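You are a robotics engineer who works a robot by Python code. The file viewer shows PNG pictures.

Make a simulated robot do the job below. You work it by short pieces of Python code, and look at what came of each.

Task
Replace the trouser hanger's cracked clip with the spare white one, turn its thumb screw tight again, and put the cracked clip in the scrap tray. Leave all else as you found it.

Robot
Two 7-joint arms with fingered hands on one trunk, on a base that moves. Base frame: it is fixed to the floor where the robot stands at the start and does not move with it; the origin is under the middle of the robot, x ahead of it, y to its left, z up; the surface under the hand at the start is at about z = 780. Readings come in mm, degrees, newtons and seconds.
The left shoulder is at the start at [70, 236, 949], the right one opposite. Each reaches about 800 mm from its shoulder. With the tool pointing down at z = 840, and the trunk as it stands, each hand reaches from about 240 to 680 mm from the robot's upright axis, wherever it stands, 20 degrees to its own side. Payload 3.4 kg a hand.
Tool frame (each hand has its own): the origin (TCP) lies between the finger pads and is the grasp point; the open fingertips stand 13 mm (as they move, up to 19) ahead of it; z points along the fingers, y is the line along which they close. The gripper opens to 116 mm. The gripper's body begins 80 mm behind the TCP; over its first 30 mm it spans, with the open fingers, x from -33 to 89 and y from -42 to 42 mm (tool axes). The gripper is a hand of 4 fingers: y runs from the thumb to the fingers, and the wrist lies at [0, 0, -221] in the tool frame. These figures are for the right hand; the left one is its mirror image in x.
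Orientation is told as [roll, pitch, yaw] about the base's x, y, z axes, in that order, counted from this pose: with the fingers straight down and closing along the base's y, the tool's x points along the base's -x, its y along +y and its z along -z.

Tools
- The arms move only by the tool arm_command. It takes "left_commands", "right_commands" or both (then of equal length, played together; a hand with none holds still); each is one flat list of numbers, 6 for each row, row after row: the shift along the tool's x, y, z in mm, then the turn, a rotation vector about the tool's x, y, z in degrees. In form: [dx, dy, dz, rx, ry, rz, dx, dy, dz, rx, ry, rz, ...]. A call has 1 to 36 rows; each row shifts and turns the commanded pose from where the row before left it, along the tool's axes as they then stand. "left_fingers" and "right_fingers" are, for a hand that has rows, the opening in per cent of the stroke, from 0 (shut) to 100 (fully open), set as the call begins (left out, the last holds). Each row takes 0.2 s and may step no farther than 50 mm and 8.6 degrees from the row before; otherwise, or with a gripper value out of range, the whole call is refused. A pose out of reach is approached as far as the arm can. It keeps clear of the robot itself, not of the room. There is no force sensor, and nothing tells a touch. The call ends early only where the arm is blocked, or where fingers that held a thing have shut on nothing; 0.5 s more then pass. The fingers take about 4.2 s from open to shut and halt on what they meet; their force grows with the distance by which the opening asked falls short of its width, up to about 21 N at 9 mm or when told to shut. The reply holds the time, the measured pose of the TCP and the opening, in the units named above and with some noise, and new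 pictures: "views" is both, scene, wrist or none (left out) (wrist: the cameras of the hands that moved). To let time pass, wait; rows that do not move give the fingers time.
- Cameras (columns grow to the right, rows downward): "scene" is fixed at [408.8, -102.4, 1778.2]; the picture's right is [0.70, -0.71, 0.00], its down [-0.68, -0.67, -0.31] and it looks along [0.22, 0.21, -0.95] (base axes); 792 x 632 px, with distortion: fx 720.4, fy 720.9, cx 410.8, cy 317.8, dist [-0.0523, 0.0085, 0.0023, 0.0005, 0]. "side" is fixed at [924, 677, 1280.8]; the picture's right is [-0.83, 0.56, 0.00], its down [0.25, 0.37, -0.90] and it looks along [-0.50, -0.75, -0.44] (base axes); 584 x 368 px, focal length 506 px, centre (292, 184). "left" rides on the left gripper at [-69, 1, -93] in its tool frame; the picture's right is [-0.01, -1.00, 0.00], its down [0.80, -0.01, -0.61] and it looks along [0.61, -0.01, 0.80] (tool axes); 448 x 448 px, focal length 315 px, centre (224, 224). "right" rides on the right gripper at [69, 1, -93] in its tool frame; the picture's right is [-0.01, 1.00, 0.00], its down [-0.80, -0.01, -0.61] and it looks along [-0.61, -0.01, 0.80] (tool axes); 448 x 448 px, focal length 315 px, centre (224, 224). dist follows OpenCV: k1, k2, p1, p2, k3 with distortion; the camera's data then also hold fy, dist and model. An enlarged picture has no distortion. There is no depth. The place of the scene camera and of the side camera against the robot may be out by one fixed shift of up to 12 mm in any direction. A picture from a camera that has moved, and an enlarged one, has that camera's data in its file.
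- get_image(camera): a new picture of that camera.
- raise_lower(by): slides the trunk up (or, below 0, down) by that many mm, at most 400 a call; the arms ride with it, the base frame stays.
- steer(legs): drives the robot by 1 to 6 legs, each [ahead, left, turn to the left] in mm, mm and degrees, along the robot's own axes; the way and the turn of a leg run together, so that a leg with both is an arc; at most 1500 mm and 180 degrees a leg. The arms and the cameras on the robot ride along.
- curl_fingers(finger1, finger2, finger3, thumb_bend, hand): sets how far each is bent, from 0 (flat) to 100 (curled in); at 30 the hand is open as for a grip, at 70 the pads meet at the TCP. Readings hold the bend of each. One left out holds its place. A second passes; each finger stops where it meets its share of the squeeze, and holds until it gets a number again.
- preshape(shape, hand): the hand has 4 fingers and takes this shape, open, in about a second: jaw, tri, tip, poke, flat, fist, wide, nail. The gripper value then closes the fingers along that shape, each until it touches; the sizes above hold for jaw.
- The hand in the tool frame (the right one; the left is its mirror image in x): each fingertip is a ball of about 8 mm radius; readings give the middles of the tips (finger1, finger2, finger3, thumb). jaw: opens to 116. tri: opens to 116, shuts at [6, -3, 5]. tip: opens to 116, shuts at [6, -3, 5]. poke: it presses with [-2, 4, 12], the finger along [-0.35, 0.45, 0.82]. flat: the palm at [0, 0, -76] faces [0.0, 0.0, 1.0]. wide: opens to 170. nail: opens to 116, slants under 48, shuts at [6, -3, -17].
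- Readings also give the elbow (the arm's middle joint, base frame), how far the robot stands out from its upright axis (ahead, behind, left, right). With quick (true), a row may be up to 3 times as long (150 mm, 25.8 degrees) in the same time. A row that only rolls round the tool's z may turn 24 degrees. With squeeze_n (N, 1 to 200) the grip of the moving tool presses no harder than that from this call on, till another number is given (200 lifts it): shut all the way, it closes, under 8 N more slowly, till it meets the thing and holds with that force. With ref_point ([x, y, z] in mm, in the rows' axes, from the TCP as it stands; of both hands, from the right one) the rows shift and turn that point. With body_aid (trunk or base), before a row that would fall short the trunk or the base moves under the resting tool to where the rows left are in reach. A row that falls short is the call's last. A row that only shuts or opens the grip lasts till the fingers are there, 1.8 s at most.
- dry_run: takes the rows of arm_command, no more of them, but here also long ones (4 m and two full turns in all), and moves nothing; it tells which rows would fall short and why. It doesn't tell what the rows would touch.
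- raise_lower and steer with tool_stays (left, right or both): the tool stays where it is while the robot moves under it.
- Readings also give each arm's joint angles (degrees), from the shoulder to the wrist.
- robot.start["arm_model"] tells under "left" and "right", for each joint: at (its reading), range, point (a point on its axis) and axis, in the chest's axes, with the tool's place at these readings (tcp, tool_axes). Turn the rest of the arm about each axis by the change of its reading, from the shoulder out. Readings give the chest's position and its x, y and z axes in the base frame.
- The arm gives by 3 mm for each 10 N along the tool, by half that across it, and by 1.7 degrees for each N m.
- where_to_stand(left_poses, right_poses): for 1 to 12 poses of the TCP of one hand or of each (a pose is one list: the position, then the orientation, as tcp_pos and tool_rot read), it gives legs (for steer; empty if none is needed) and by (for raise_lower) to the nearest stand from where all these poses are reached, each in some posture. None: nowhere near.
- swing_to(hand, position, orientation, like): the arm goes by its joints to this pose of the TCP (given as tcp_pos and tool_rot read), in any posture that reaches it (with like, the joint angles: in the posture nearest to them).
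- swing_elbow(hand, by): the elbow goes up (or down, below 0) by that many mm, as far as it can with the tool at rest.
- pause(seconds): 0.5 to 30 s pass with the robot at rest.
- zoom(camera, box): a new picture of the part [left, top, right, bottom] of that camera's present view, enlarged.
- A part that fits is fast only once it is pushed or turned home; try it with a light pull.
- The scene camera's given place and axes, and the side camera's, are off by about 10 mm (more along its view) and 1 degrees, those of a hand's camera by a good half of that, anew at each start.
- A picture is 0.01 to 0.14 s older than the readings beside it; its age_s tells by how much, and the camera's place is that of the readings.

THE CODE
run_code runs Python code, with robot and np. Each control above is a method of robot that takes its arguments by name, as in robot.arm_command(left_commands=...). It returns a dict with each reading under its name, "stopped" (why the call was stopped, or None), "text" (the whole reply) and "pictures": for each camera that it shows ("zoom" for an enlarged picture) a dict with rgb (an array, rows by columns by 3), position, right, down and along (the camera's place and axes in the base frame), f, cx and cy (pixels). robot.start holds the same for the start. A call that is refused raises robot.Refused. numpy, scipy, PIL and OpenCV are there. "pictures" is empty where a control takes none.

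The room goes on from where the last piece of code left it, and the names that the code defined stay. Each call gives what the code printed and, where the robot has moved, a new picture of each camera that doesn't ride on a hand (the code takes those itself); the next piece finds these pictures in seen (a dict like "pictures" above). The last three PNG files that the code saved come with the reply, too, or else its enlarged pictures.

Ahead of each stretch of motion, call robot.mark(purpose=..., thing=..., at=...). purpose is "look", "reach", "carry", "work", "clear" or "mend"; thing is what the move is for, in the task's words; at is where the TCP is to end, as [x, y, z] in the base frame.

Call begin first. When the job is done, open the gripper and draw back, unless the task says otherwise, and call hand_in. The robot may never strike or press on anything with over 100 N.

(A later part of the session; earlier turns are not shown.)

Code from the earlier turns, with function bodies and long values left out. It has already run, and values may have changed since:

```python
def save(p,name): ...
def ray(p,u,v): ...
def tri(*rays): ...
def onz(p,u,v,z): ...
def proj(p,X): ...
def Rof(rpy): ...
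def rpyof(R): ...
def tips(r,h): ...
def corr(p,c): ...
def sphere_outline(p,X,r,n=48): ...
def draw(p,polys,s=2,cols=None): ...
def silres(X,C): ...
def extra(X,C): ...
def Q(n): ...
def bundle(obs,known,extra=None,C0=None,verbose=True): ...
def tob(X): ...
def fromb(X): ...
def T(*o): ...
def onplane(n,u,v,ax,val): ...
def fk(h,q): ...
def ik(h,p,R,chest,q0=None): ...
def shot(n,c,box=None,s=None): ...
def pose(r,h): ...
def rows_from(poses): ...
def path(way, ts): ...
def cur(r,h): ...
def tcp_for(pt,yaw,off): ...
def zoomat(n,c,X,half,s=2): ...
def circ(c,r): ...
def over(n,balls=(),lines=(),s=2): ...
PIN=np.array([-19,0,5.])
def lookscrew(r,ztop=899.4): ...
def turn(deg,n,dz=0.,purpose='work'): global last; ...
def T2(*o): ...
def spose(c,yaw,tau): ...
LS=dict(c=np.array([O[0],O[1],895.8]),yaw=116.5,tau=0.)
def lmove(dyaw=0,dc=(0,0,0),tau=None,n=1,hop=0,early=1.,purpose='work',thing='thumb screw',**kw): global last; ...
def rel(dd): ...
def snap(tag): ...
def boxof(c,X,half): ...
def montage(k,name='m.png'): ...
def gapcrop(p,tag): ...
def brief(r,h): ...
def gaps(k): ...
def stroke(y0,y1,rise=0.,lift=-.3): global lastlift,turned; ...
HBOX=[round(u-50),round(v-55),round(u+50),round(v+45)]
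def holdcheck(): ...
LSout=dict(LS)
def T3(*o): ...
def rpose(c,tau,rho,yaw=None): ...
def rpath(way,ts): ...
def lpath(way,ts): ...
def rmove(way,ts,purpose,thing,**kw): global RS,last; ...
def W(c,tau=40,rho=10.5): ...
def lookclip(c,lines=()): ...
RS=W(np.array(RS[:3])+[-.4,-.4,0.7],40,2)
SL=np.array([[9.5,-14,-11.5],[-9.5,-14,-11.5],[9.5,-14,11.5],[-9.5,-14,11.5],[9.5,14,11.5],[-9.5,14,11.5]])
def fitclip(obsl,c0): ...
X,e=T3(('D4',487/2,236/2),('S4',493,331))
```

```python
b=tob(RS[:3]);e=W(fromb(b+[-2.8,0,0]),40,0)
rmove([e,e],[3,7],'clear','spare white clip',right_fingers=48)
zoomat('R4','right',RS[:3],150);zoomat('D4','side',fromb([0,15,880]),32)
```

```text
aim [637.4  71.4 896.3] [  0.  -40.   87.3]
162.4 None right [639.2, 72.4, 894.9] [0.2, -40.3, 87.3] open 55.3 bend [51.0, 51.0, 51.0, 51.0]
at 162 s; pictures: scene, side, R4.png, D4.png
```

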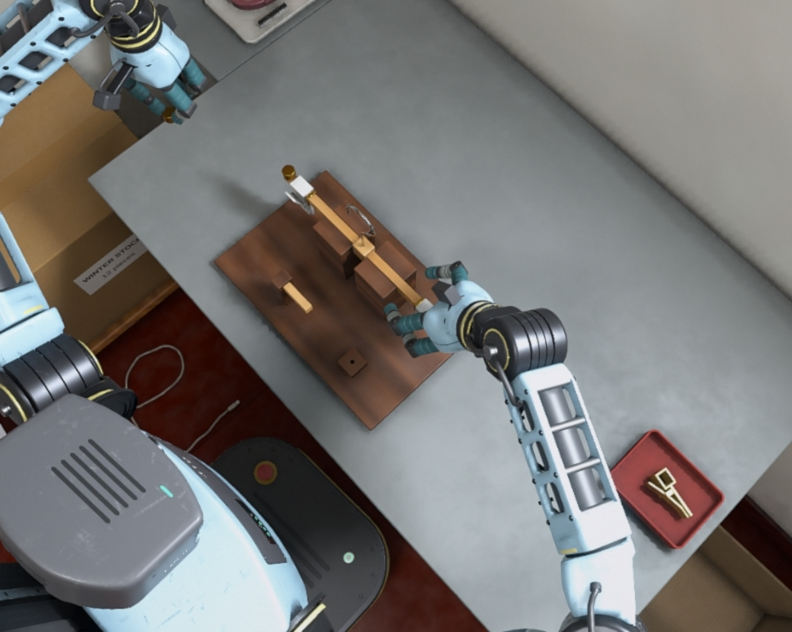

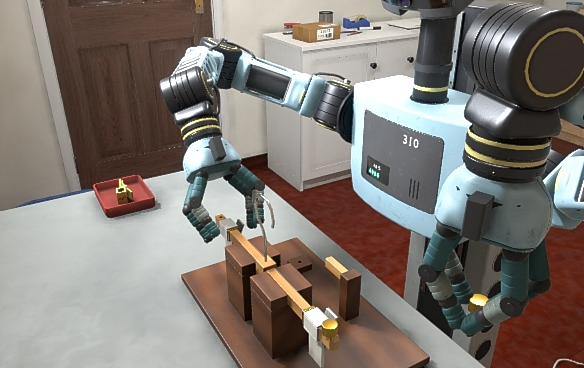

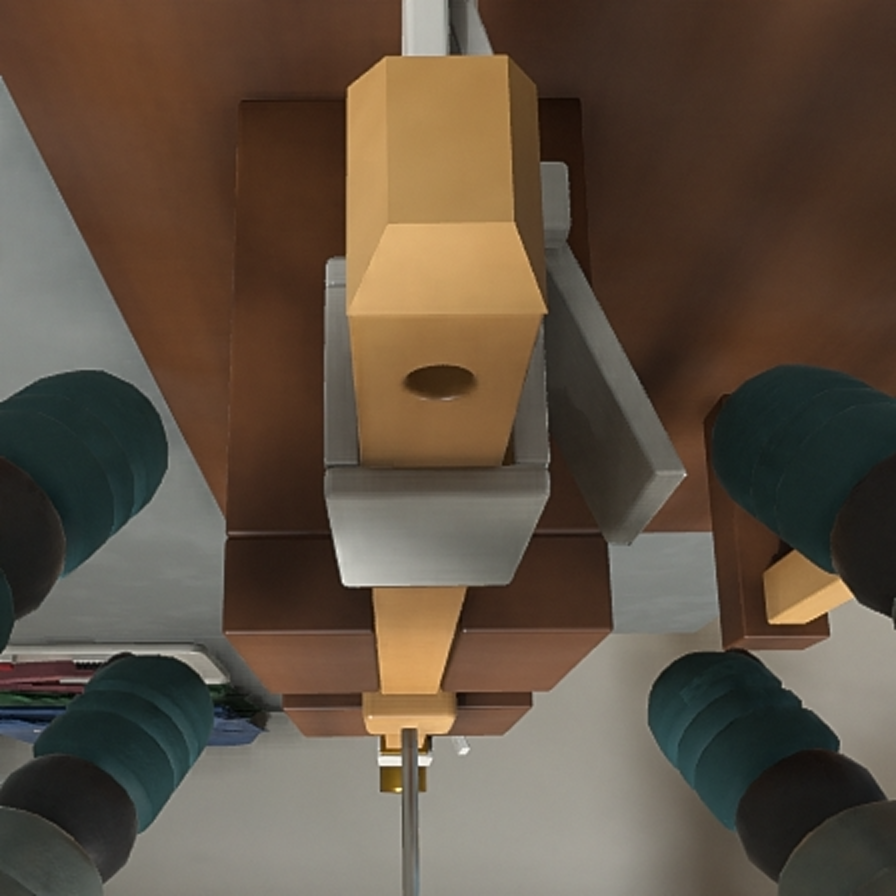

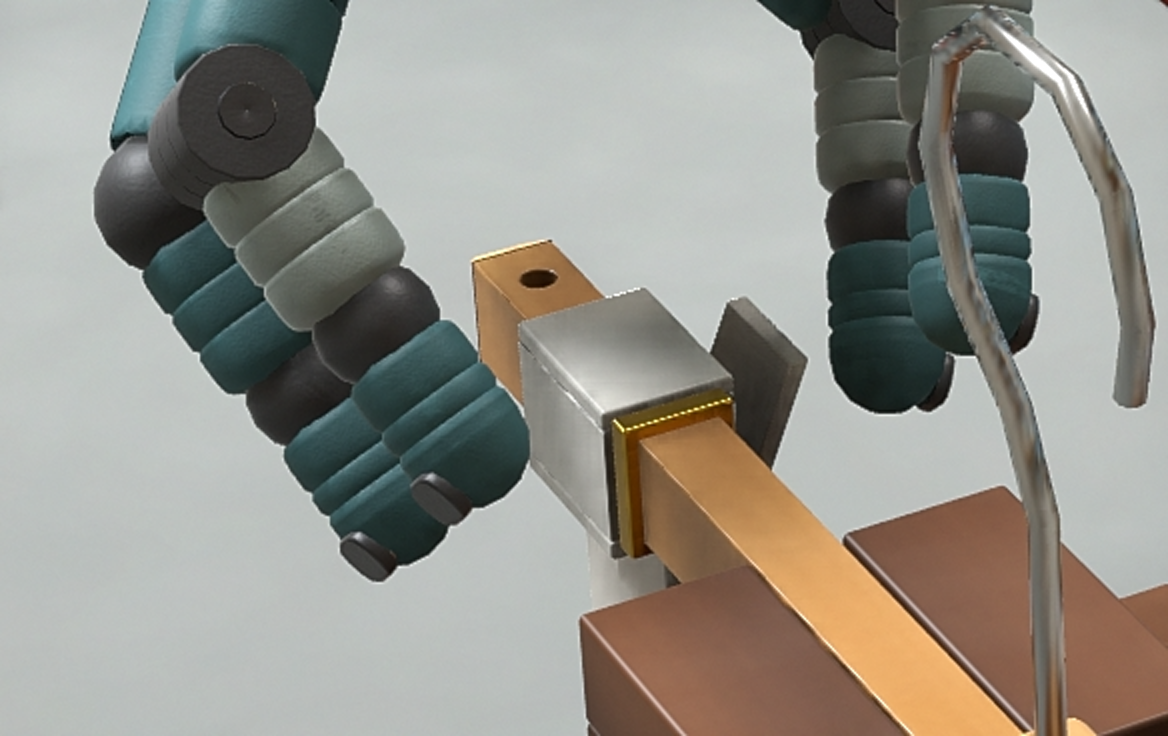

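```python
H2=onz(Q('D4'),539/2,278/2,887.5);print(H2)
tgt=LSout['c']+[H2[0]-637.8,H2[1]-30.0-0.4,-4]
c=LS['c'];ly=LS['yaw']
Lway=[list(c)+[ly,2.5],[595,300,1040,ly,2.5],[615,130,1042,ly,2.5],[tgt[0]-3,tgt[1]+8,1000,ly,2.5],list(tgt)+[ly,2.5]];Lt=[0,6,11,15,20]
e=W(fromb([0,-190,895]),40,0)
Rway=[RS,W(fromb([-2.6,-40,893]),40,0),e,e];Rt=[0,3,8,20]
lr=rows_from(lpath(Lway,Lt));rr=rows_from(rpath(Rway,Rt))
print(np.abs(np.array(lr).reshape(-1,6)).max(0),np.abs(np.array(rr).reshape(-1,6)).max(0))
t=robot.dry_run(left_commands=lr,right_commands=rr)['text'];print(t)
if t.startswith('every'):
    robot.mark(purpose='carry',thing='thumb screw',at=[float(x) for x in spose(tgt,ly,2.5)[0]])
    r=robot.arm_command(left_commands=lr,right_commands=rr);last=r
    LS['c']=np.array(tgt,float);RS=e
    brief(r,'left');brief(r,'right');print(spose(tgt,ly,2.5)[0],r['left_joint angles'])
    RBOX=boxof('right',H2+[0,0,8],37.4);DBOX=boxof('side',H2+[0,0,10],26)
    shot('R3','right',RBOX,2);shot('D3','side',DBOX,2);holdcheck()
```

```text
[638.   30.8 887.5]
[ 7.1 36.2 19.8  0.   0.   0. ] [29.7  0.7 25.7  0.   0.   0. ]
every row is in reach
left fingertips at the last pose, as now bent (base frame): [[641.0, 18.0, 916.0], [675.0, 37.0, 917.0], [672.0, 47.0, 917.0], [634.0, 44.0, 916.0]]
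right fingertips at the last pose, as now bent (base frame): [[595.0, -157.0, 894.0], [596.0, -128.0, 918.0], [668.0, -131.0, 918.0], [667.0, -160.0, 894.0]]
167.9 None left [655.3, 36.5, 919.7] [0.0, 2.8, -162.3] open 11.2 bend [67.0, 72.0, 71.0, 64.0]
167.9 None right [631.1, -145.7, 909.2] [0.2, -40.4, 87.2] open 55.7 bend [51.0, 51.0, 51.0, 51.0]
[654.3  34.8 921.5] [133.4, -0.4, -115.5, 66.9, -43.5, 87.8, 164.2]
at 168 s; pictures: scene, side, R3.png, D3.png, hold.png
```

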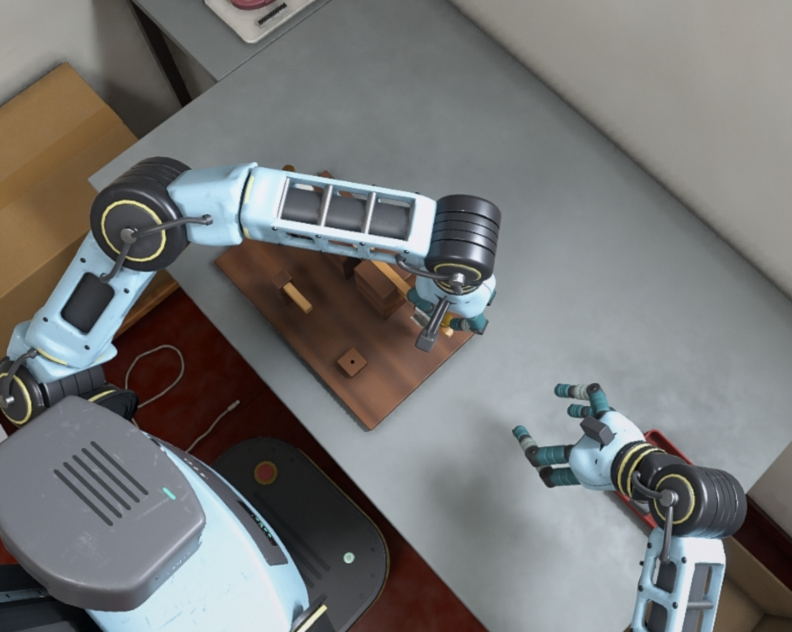

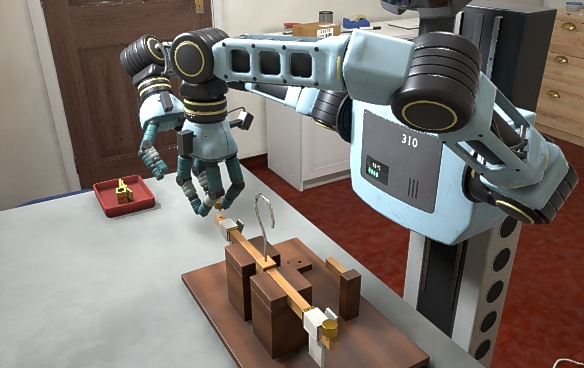

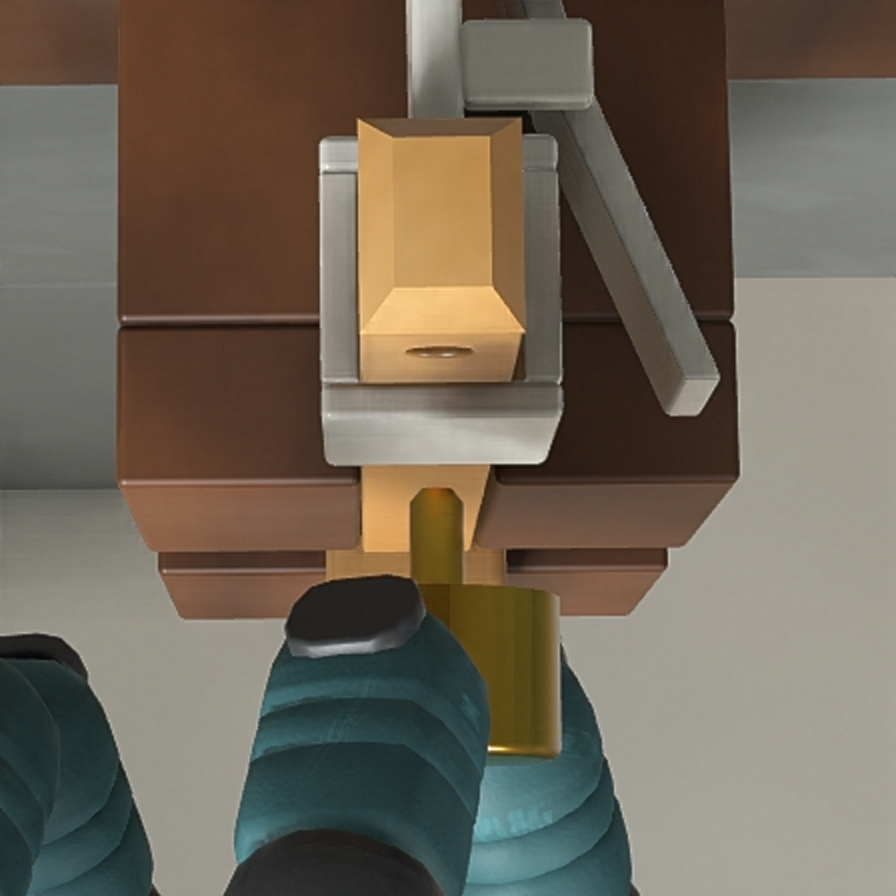

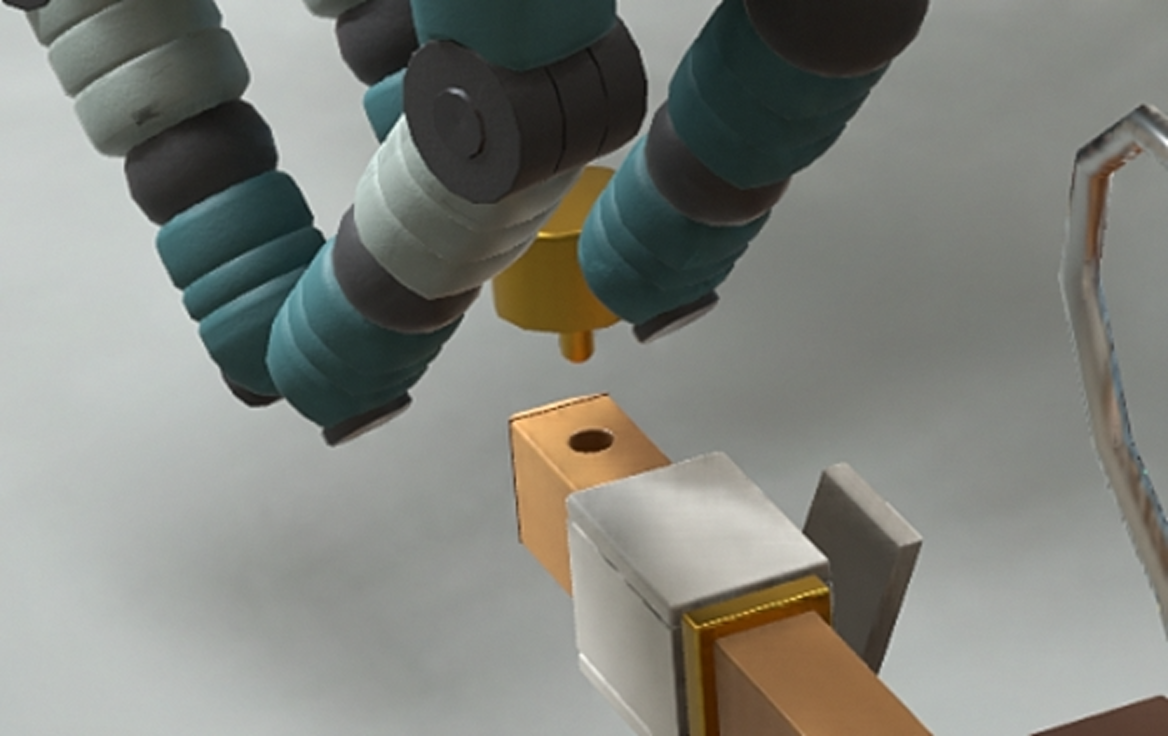

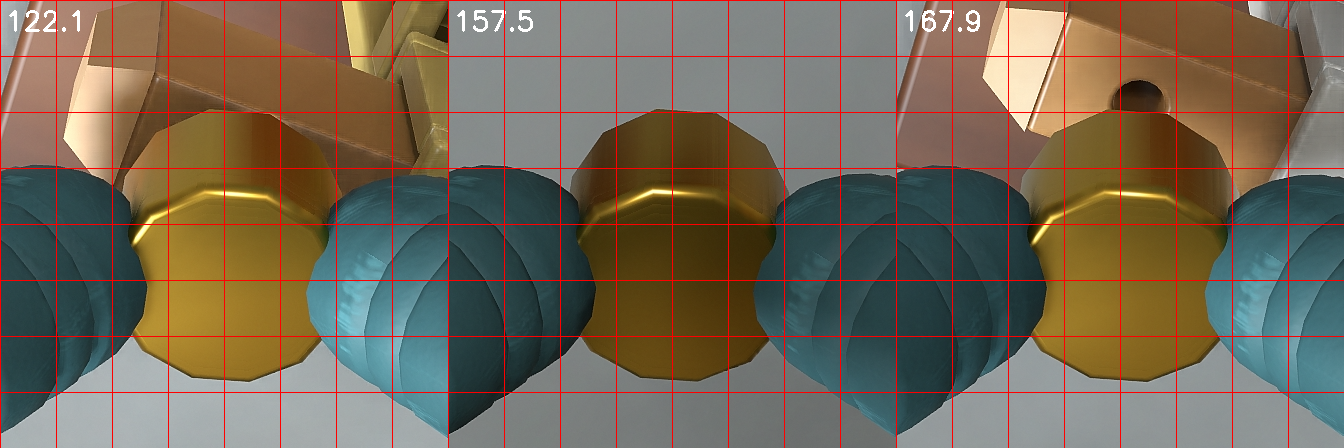

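```python
h,e1=T2(('R3',439,351),('D3',591,440));t,e2=T2(('R3',436,490),('D3',577,358));print(h,e1,t,e2,t-h)
d=h-t
lmove(dc=(d[0],d[1],d[2]+1.8),n=3,purpose='carry')
shot('R3','right',RBOX,2);shot('D3','side',DBOX,2)
```

```text
[638.6  31.9 888.2] [0. 0.] [639.1  31.2 898.6] [0.1 0.1] [ 0.5 -0.7 10.4]
aim [653.8  35.4 912.9] [   0.     2.5 -162.5]
169.2 None left [655.2, 37.4, 911.5] [0.0, 2.8, -162.3] open 11.2 bend [67.0, 72.0, 71.0, 64.0]
at 169 s; pictures: scene, side, R3.png, D3.png
```

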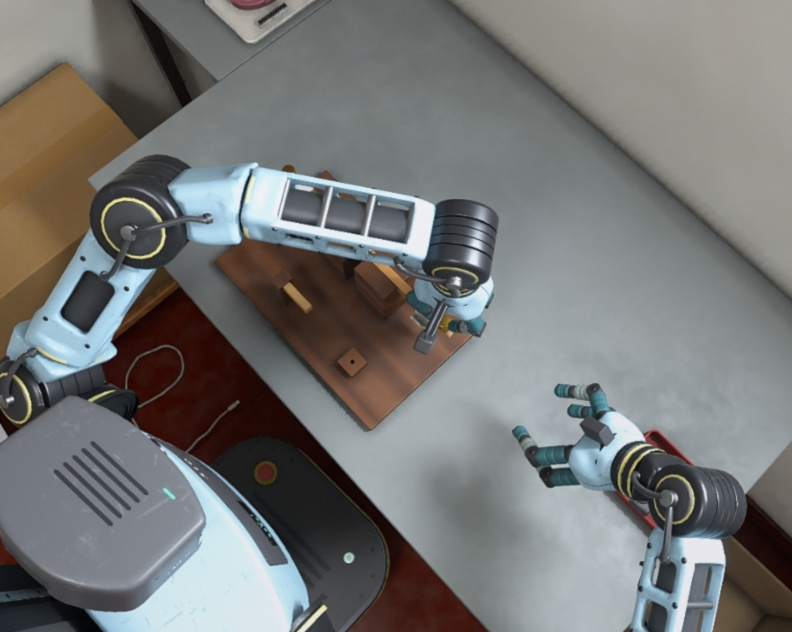

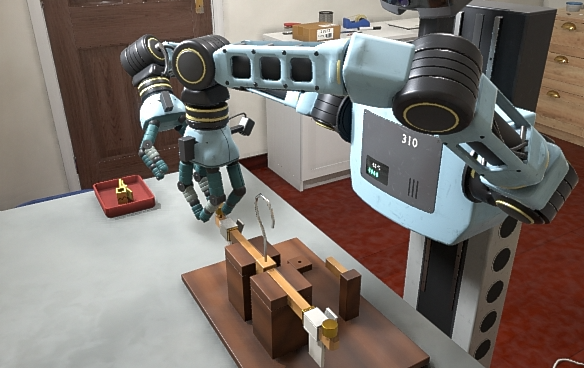

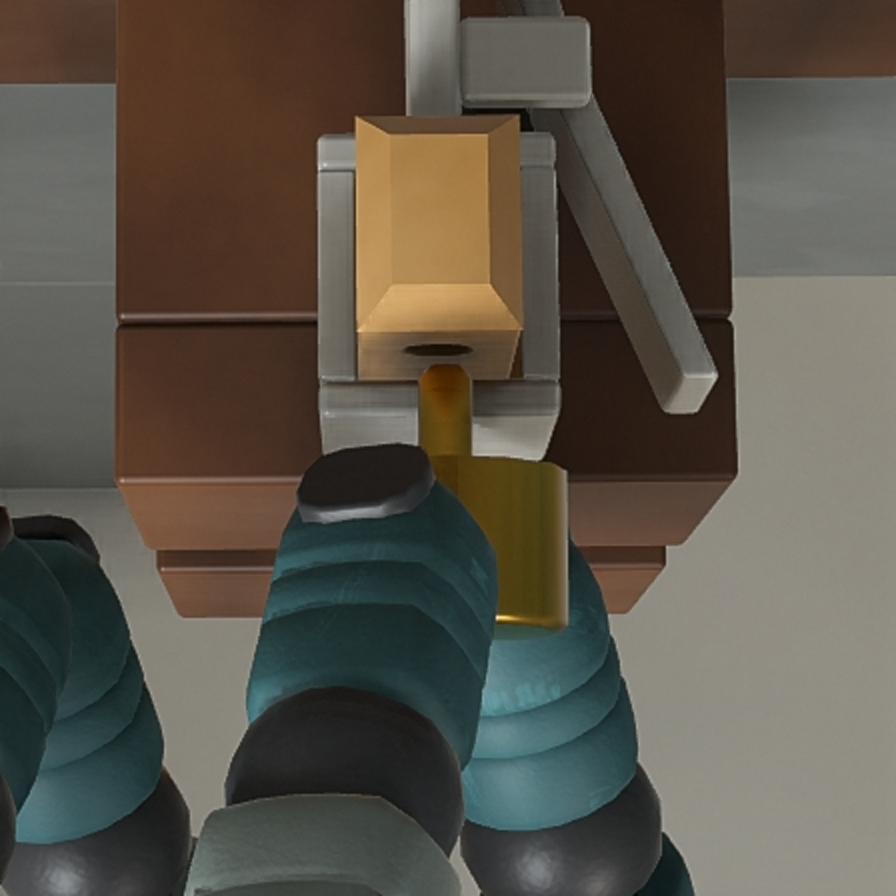

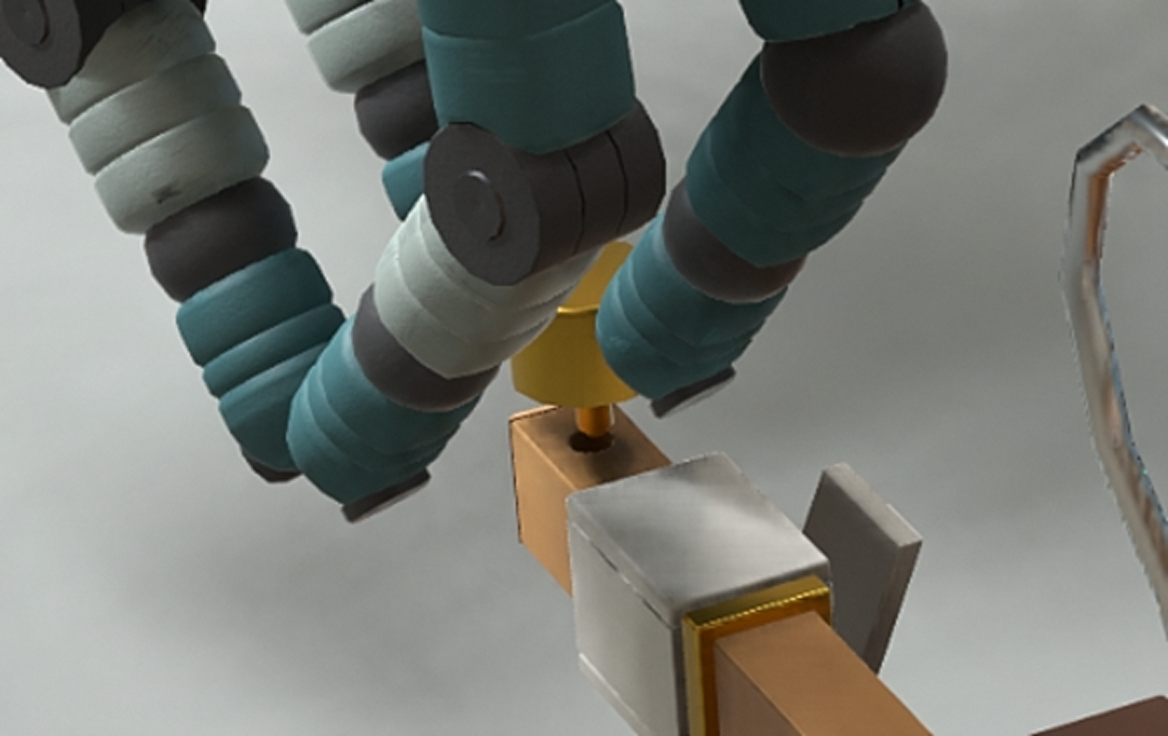

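```python
lmove(dc=(0.4,0,-7.3),n=5,purpose='carry')
shot('R3','right',RBOX,2);shot('D3','side',DBOX,2);holdcheck()
```

```text
aim [654.2  35.4 905.6] [   0.     2.5 -162.5]
170.8 None left [656.8, 36.3, 904.5] [0.0, 2.8, -162.3] open 11.1 bend [67.0, 72.0, 71.0, 64.0]
at 171 s; pictures: scene, side, R3.png, D3.png, hold.png
```

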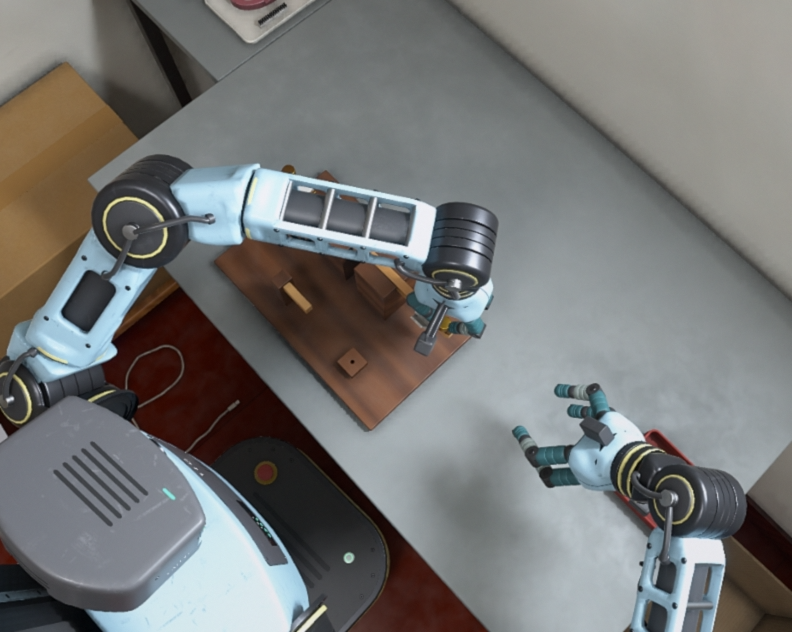

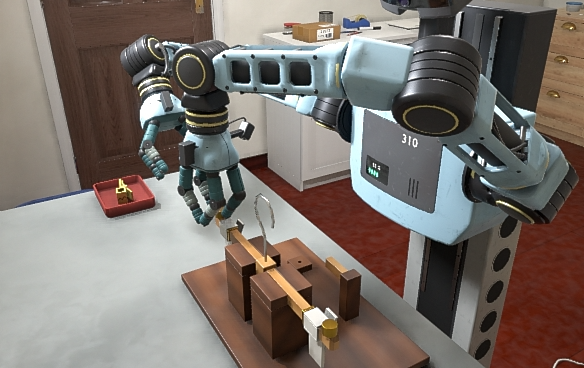

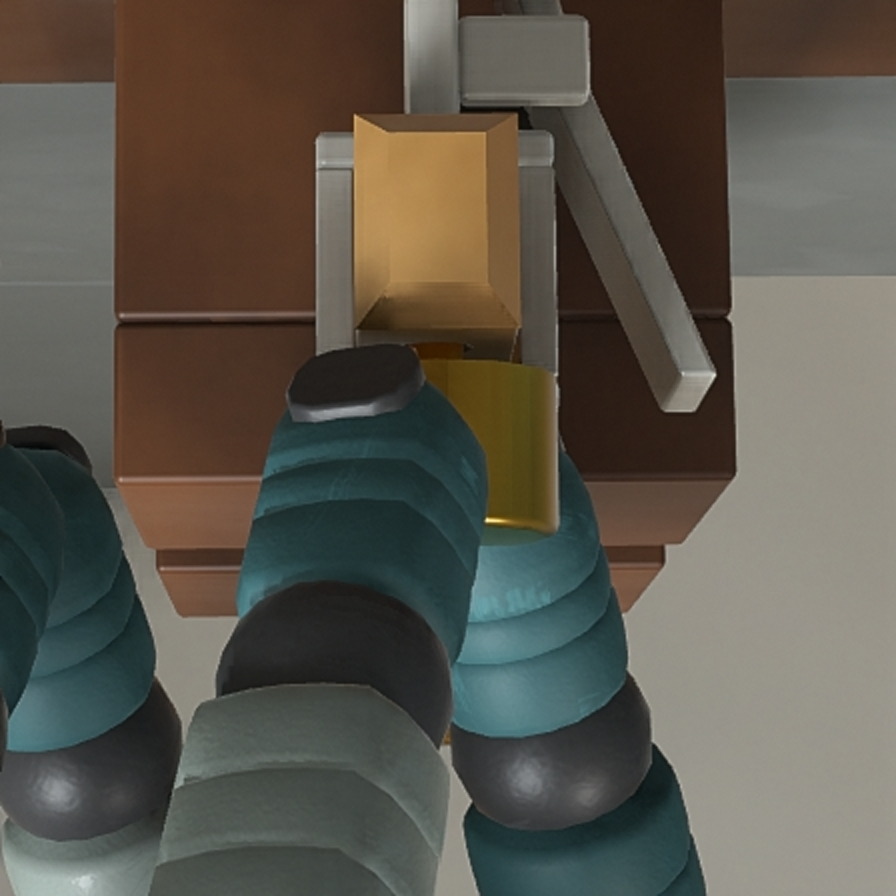

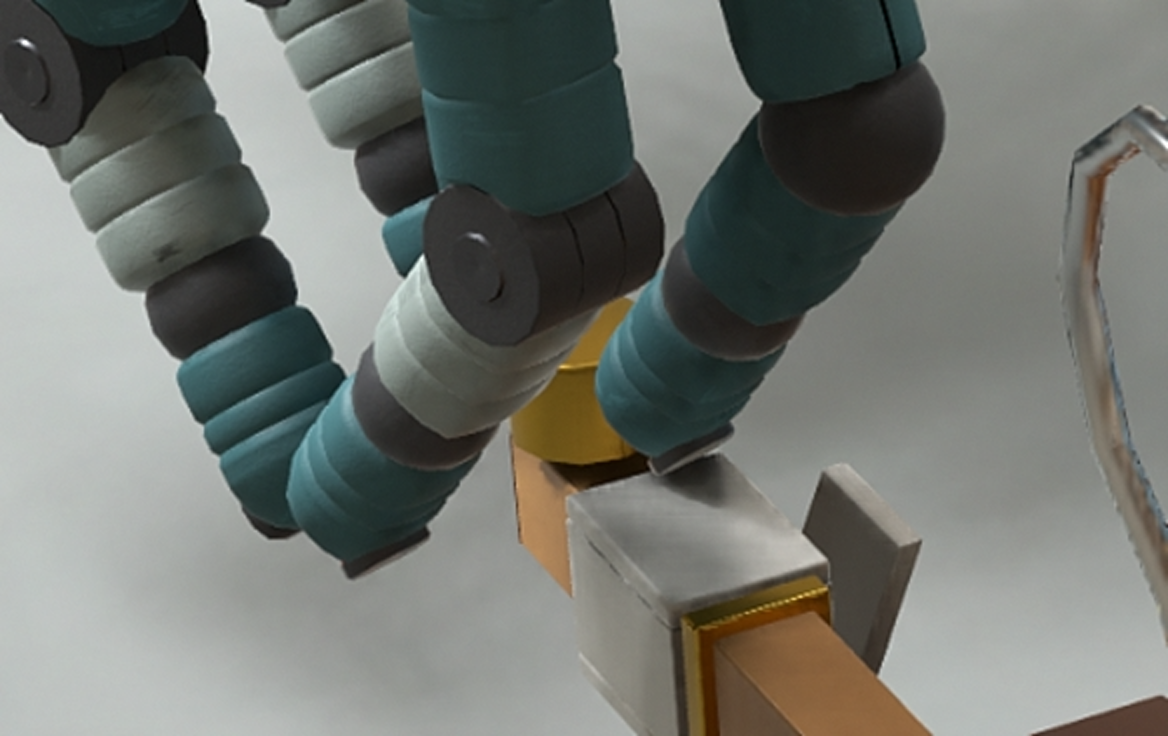

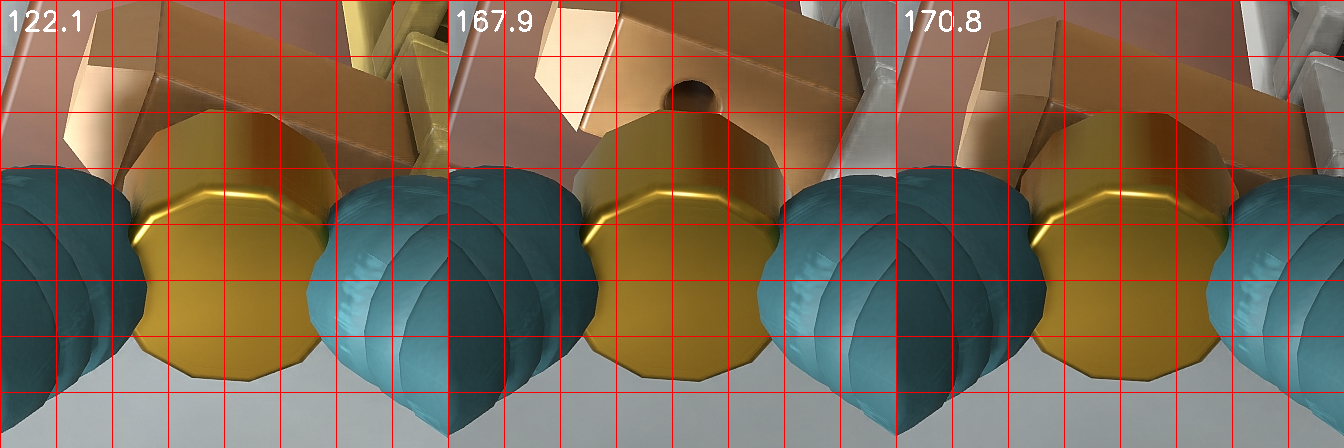

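```python
O=np.array([H2[0],H2[1]+.4,0])
tin=0
lmove(dyaw=-136,dc=(0,0,-0.9),n=16);tin+=136
shot('R3','right',RBOX,2);shot('D3','side',DBOX,2);holdcheck()
```

```text
aim [627.4  13.3 904.7] [ 0.   2.5 61.5]
174.7 None left [627.6, 15.2, 903.3] [0.1, 2.3, 61.5] open 11.1 bend [67.0, 72.0, 71.0, 64.0]
at 175 s; pictures: scene, side, R3.png, D3.png, hold.png
```

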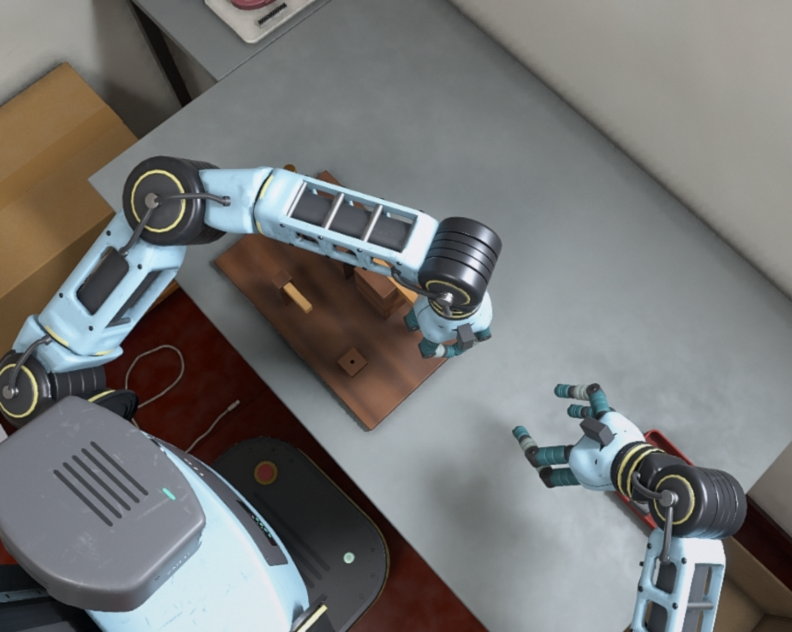

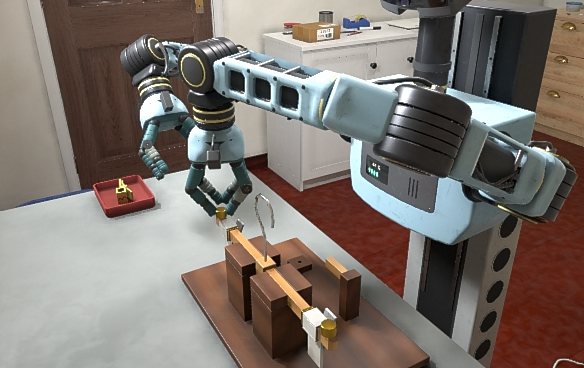

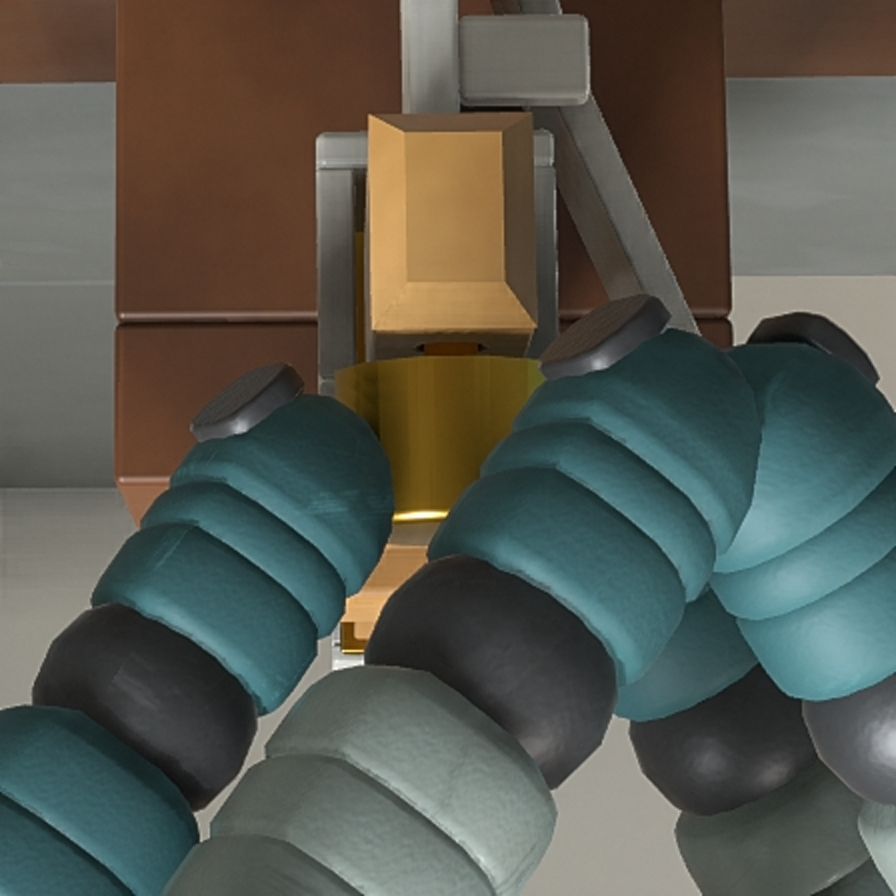

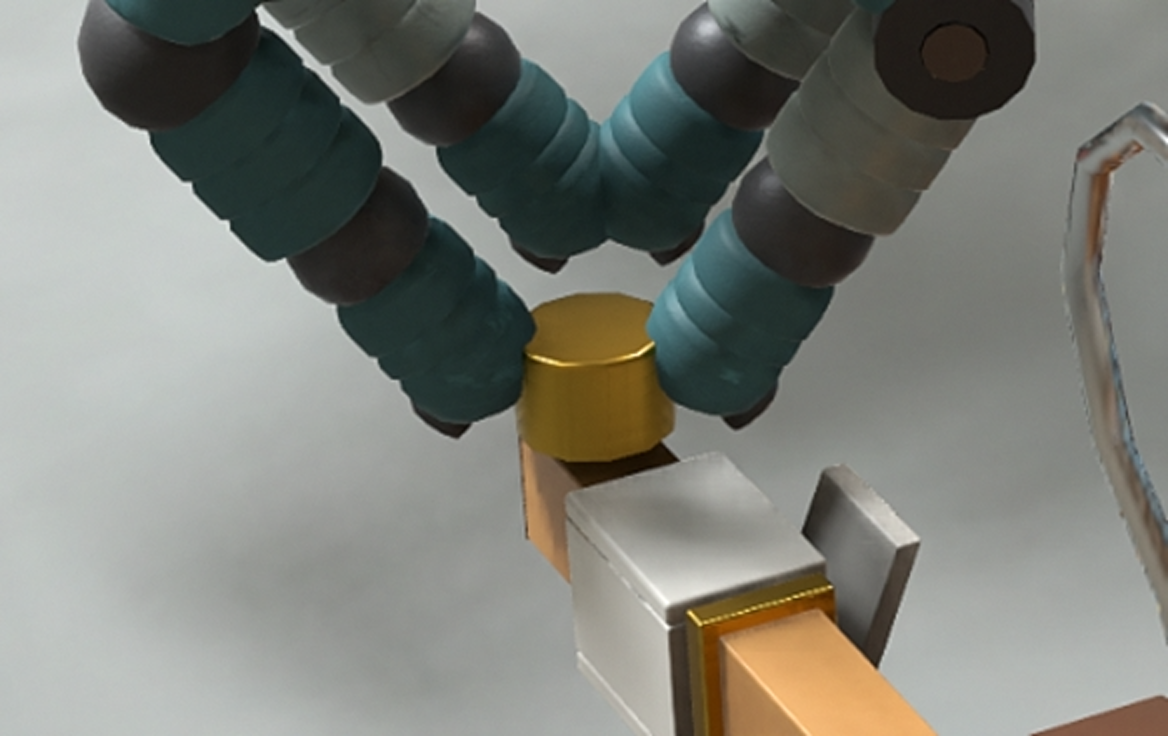

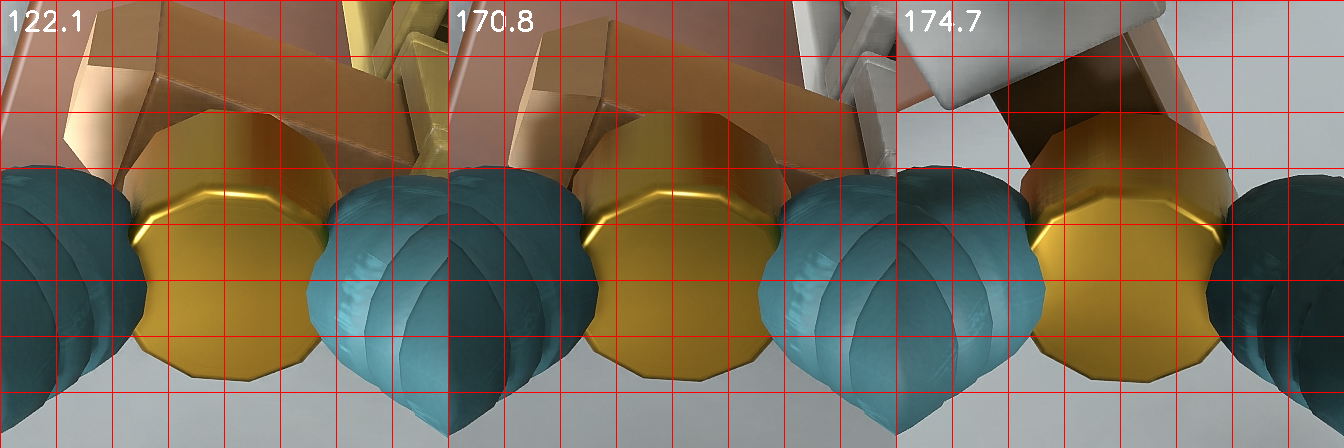

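```python
import inspect
print(PIN, HBOX)
lookscrew(last, 901.4)
```

```text
[-19.   0.   5.] [168, 121, 268, 221]
pinch [-13.6   6.1 899.8] [ 11.1  -6.3 899.7] [ -1.3  -0.1 899.8]
at 175 s; pictures: R3.png, D3.png, L3.png
```

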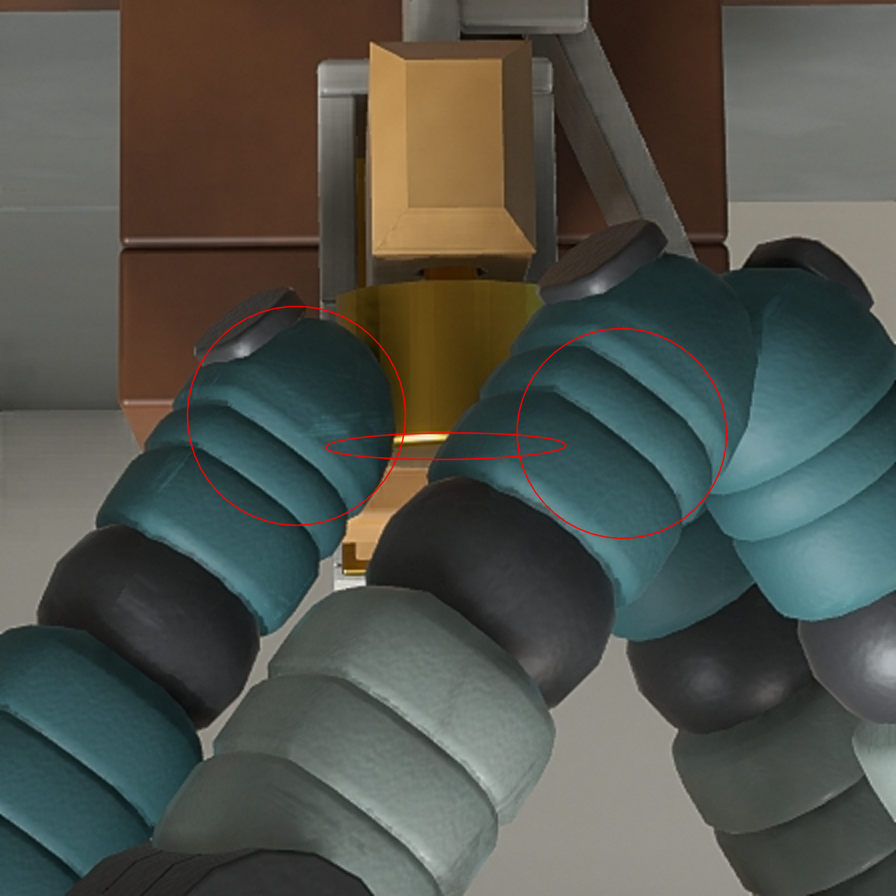

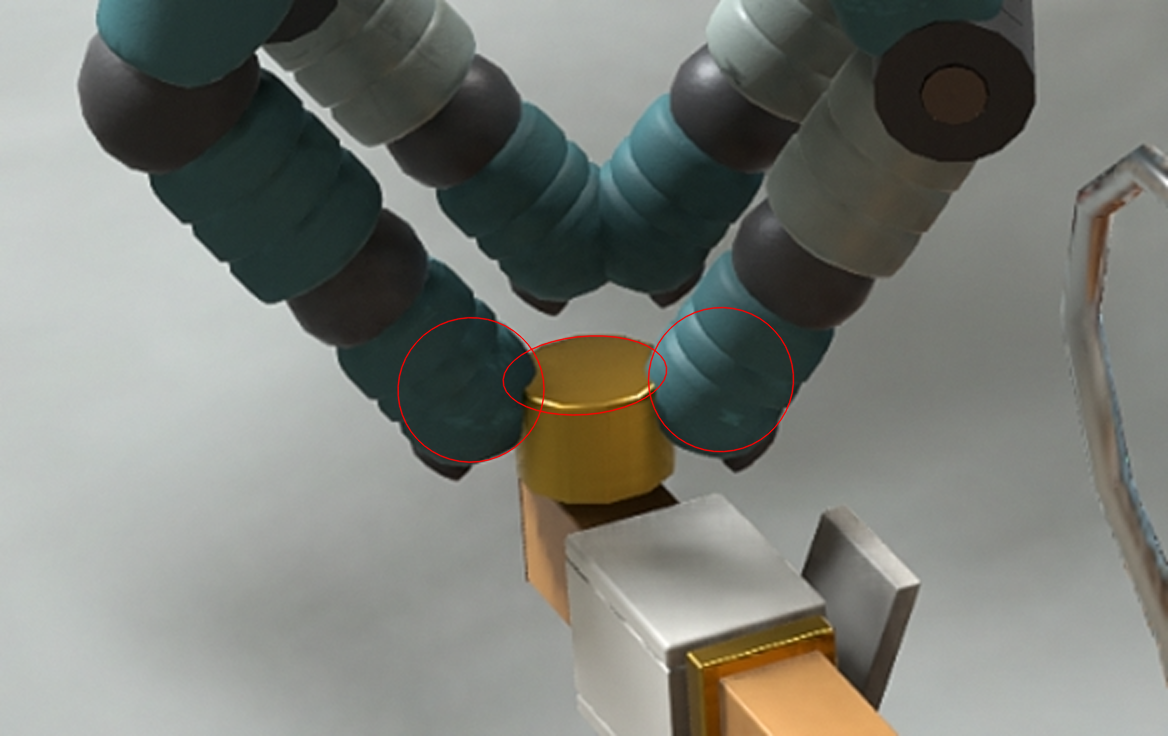

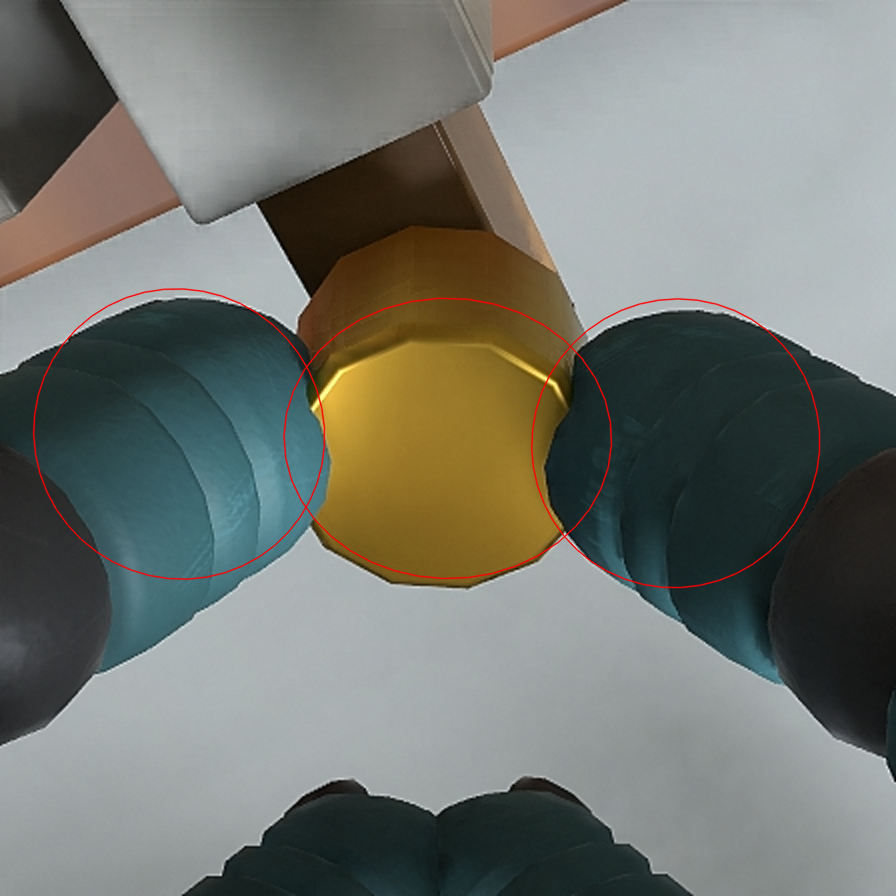

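```python
def rewind(y0,dc=(0,0,0),tau=None,hop=1.):
    lmove(left_fingers=23,purpose='reach')
    d=y0-LS['yaw']
    return lmove(dyaw=d,dc=dc,tau=tau,n=max(3,int(np.ceil(abs(d)/20))),hop=hop,early=.4,quick=True,purpose='reach')
rewind(197,(0.5,0,1.6))
lookscrew(last,901.4)
```

```text
aim [627.4  13.3 904.7] [ 0.   2.5 61.5]
175.8 None left [627.9, 15.5, 903.5] [0.1, 2.4, 61.4] open 26.7 bend [61.0, 61.0, 61.0, 60.0]
aim [654.8  35.3 906.3] [   0.     2.5 -163. ]
177.8 None left [655.3, 35.9, 904.6] [-0.2, 2.6, -162.8] open 27.0 bend [61.0, 61.0, 61.0, 60.0]
pinch [  6.8 -20.8 898.7] [ -7.5  19.2 899.9] [ -0.4  -0.8 899.3]
at 178 s; pictures: scene, side, R3.png, D3.png, L3.png
```

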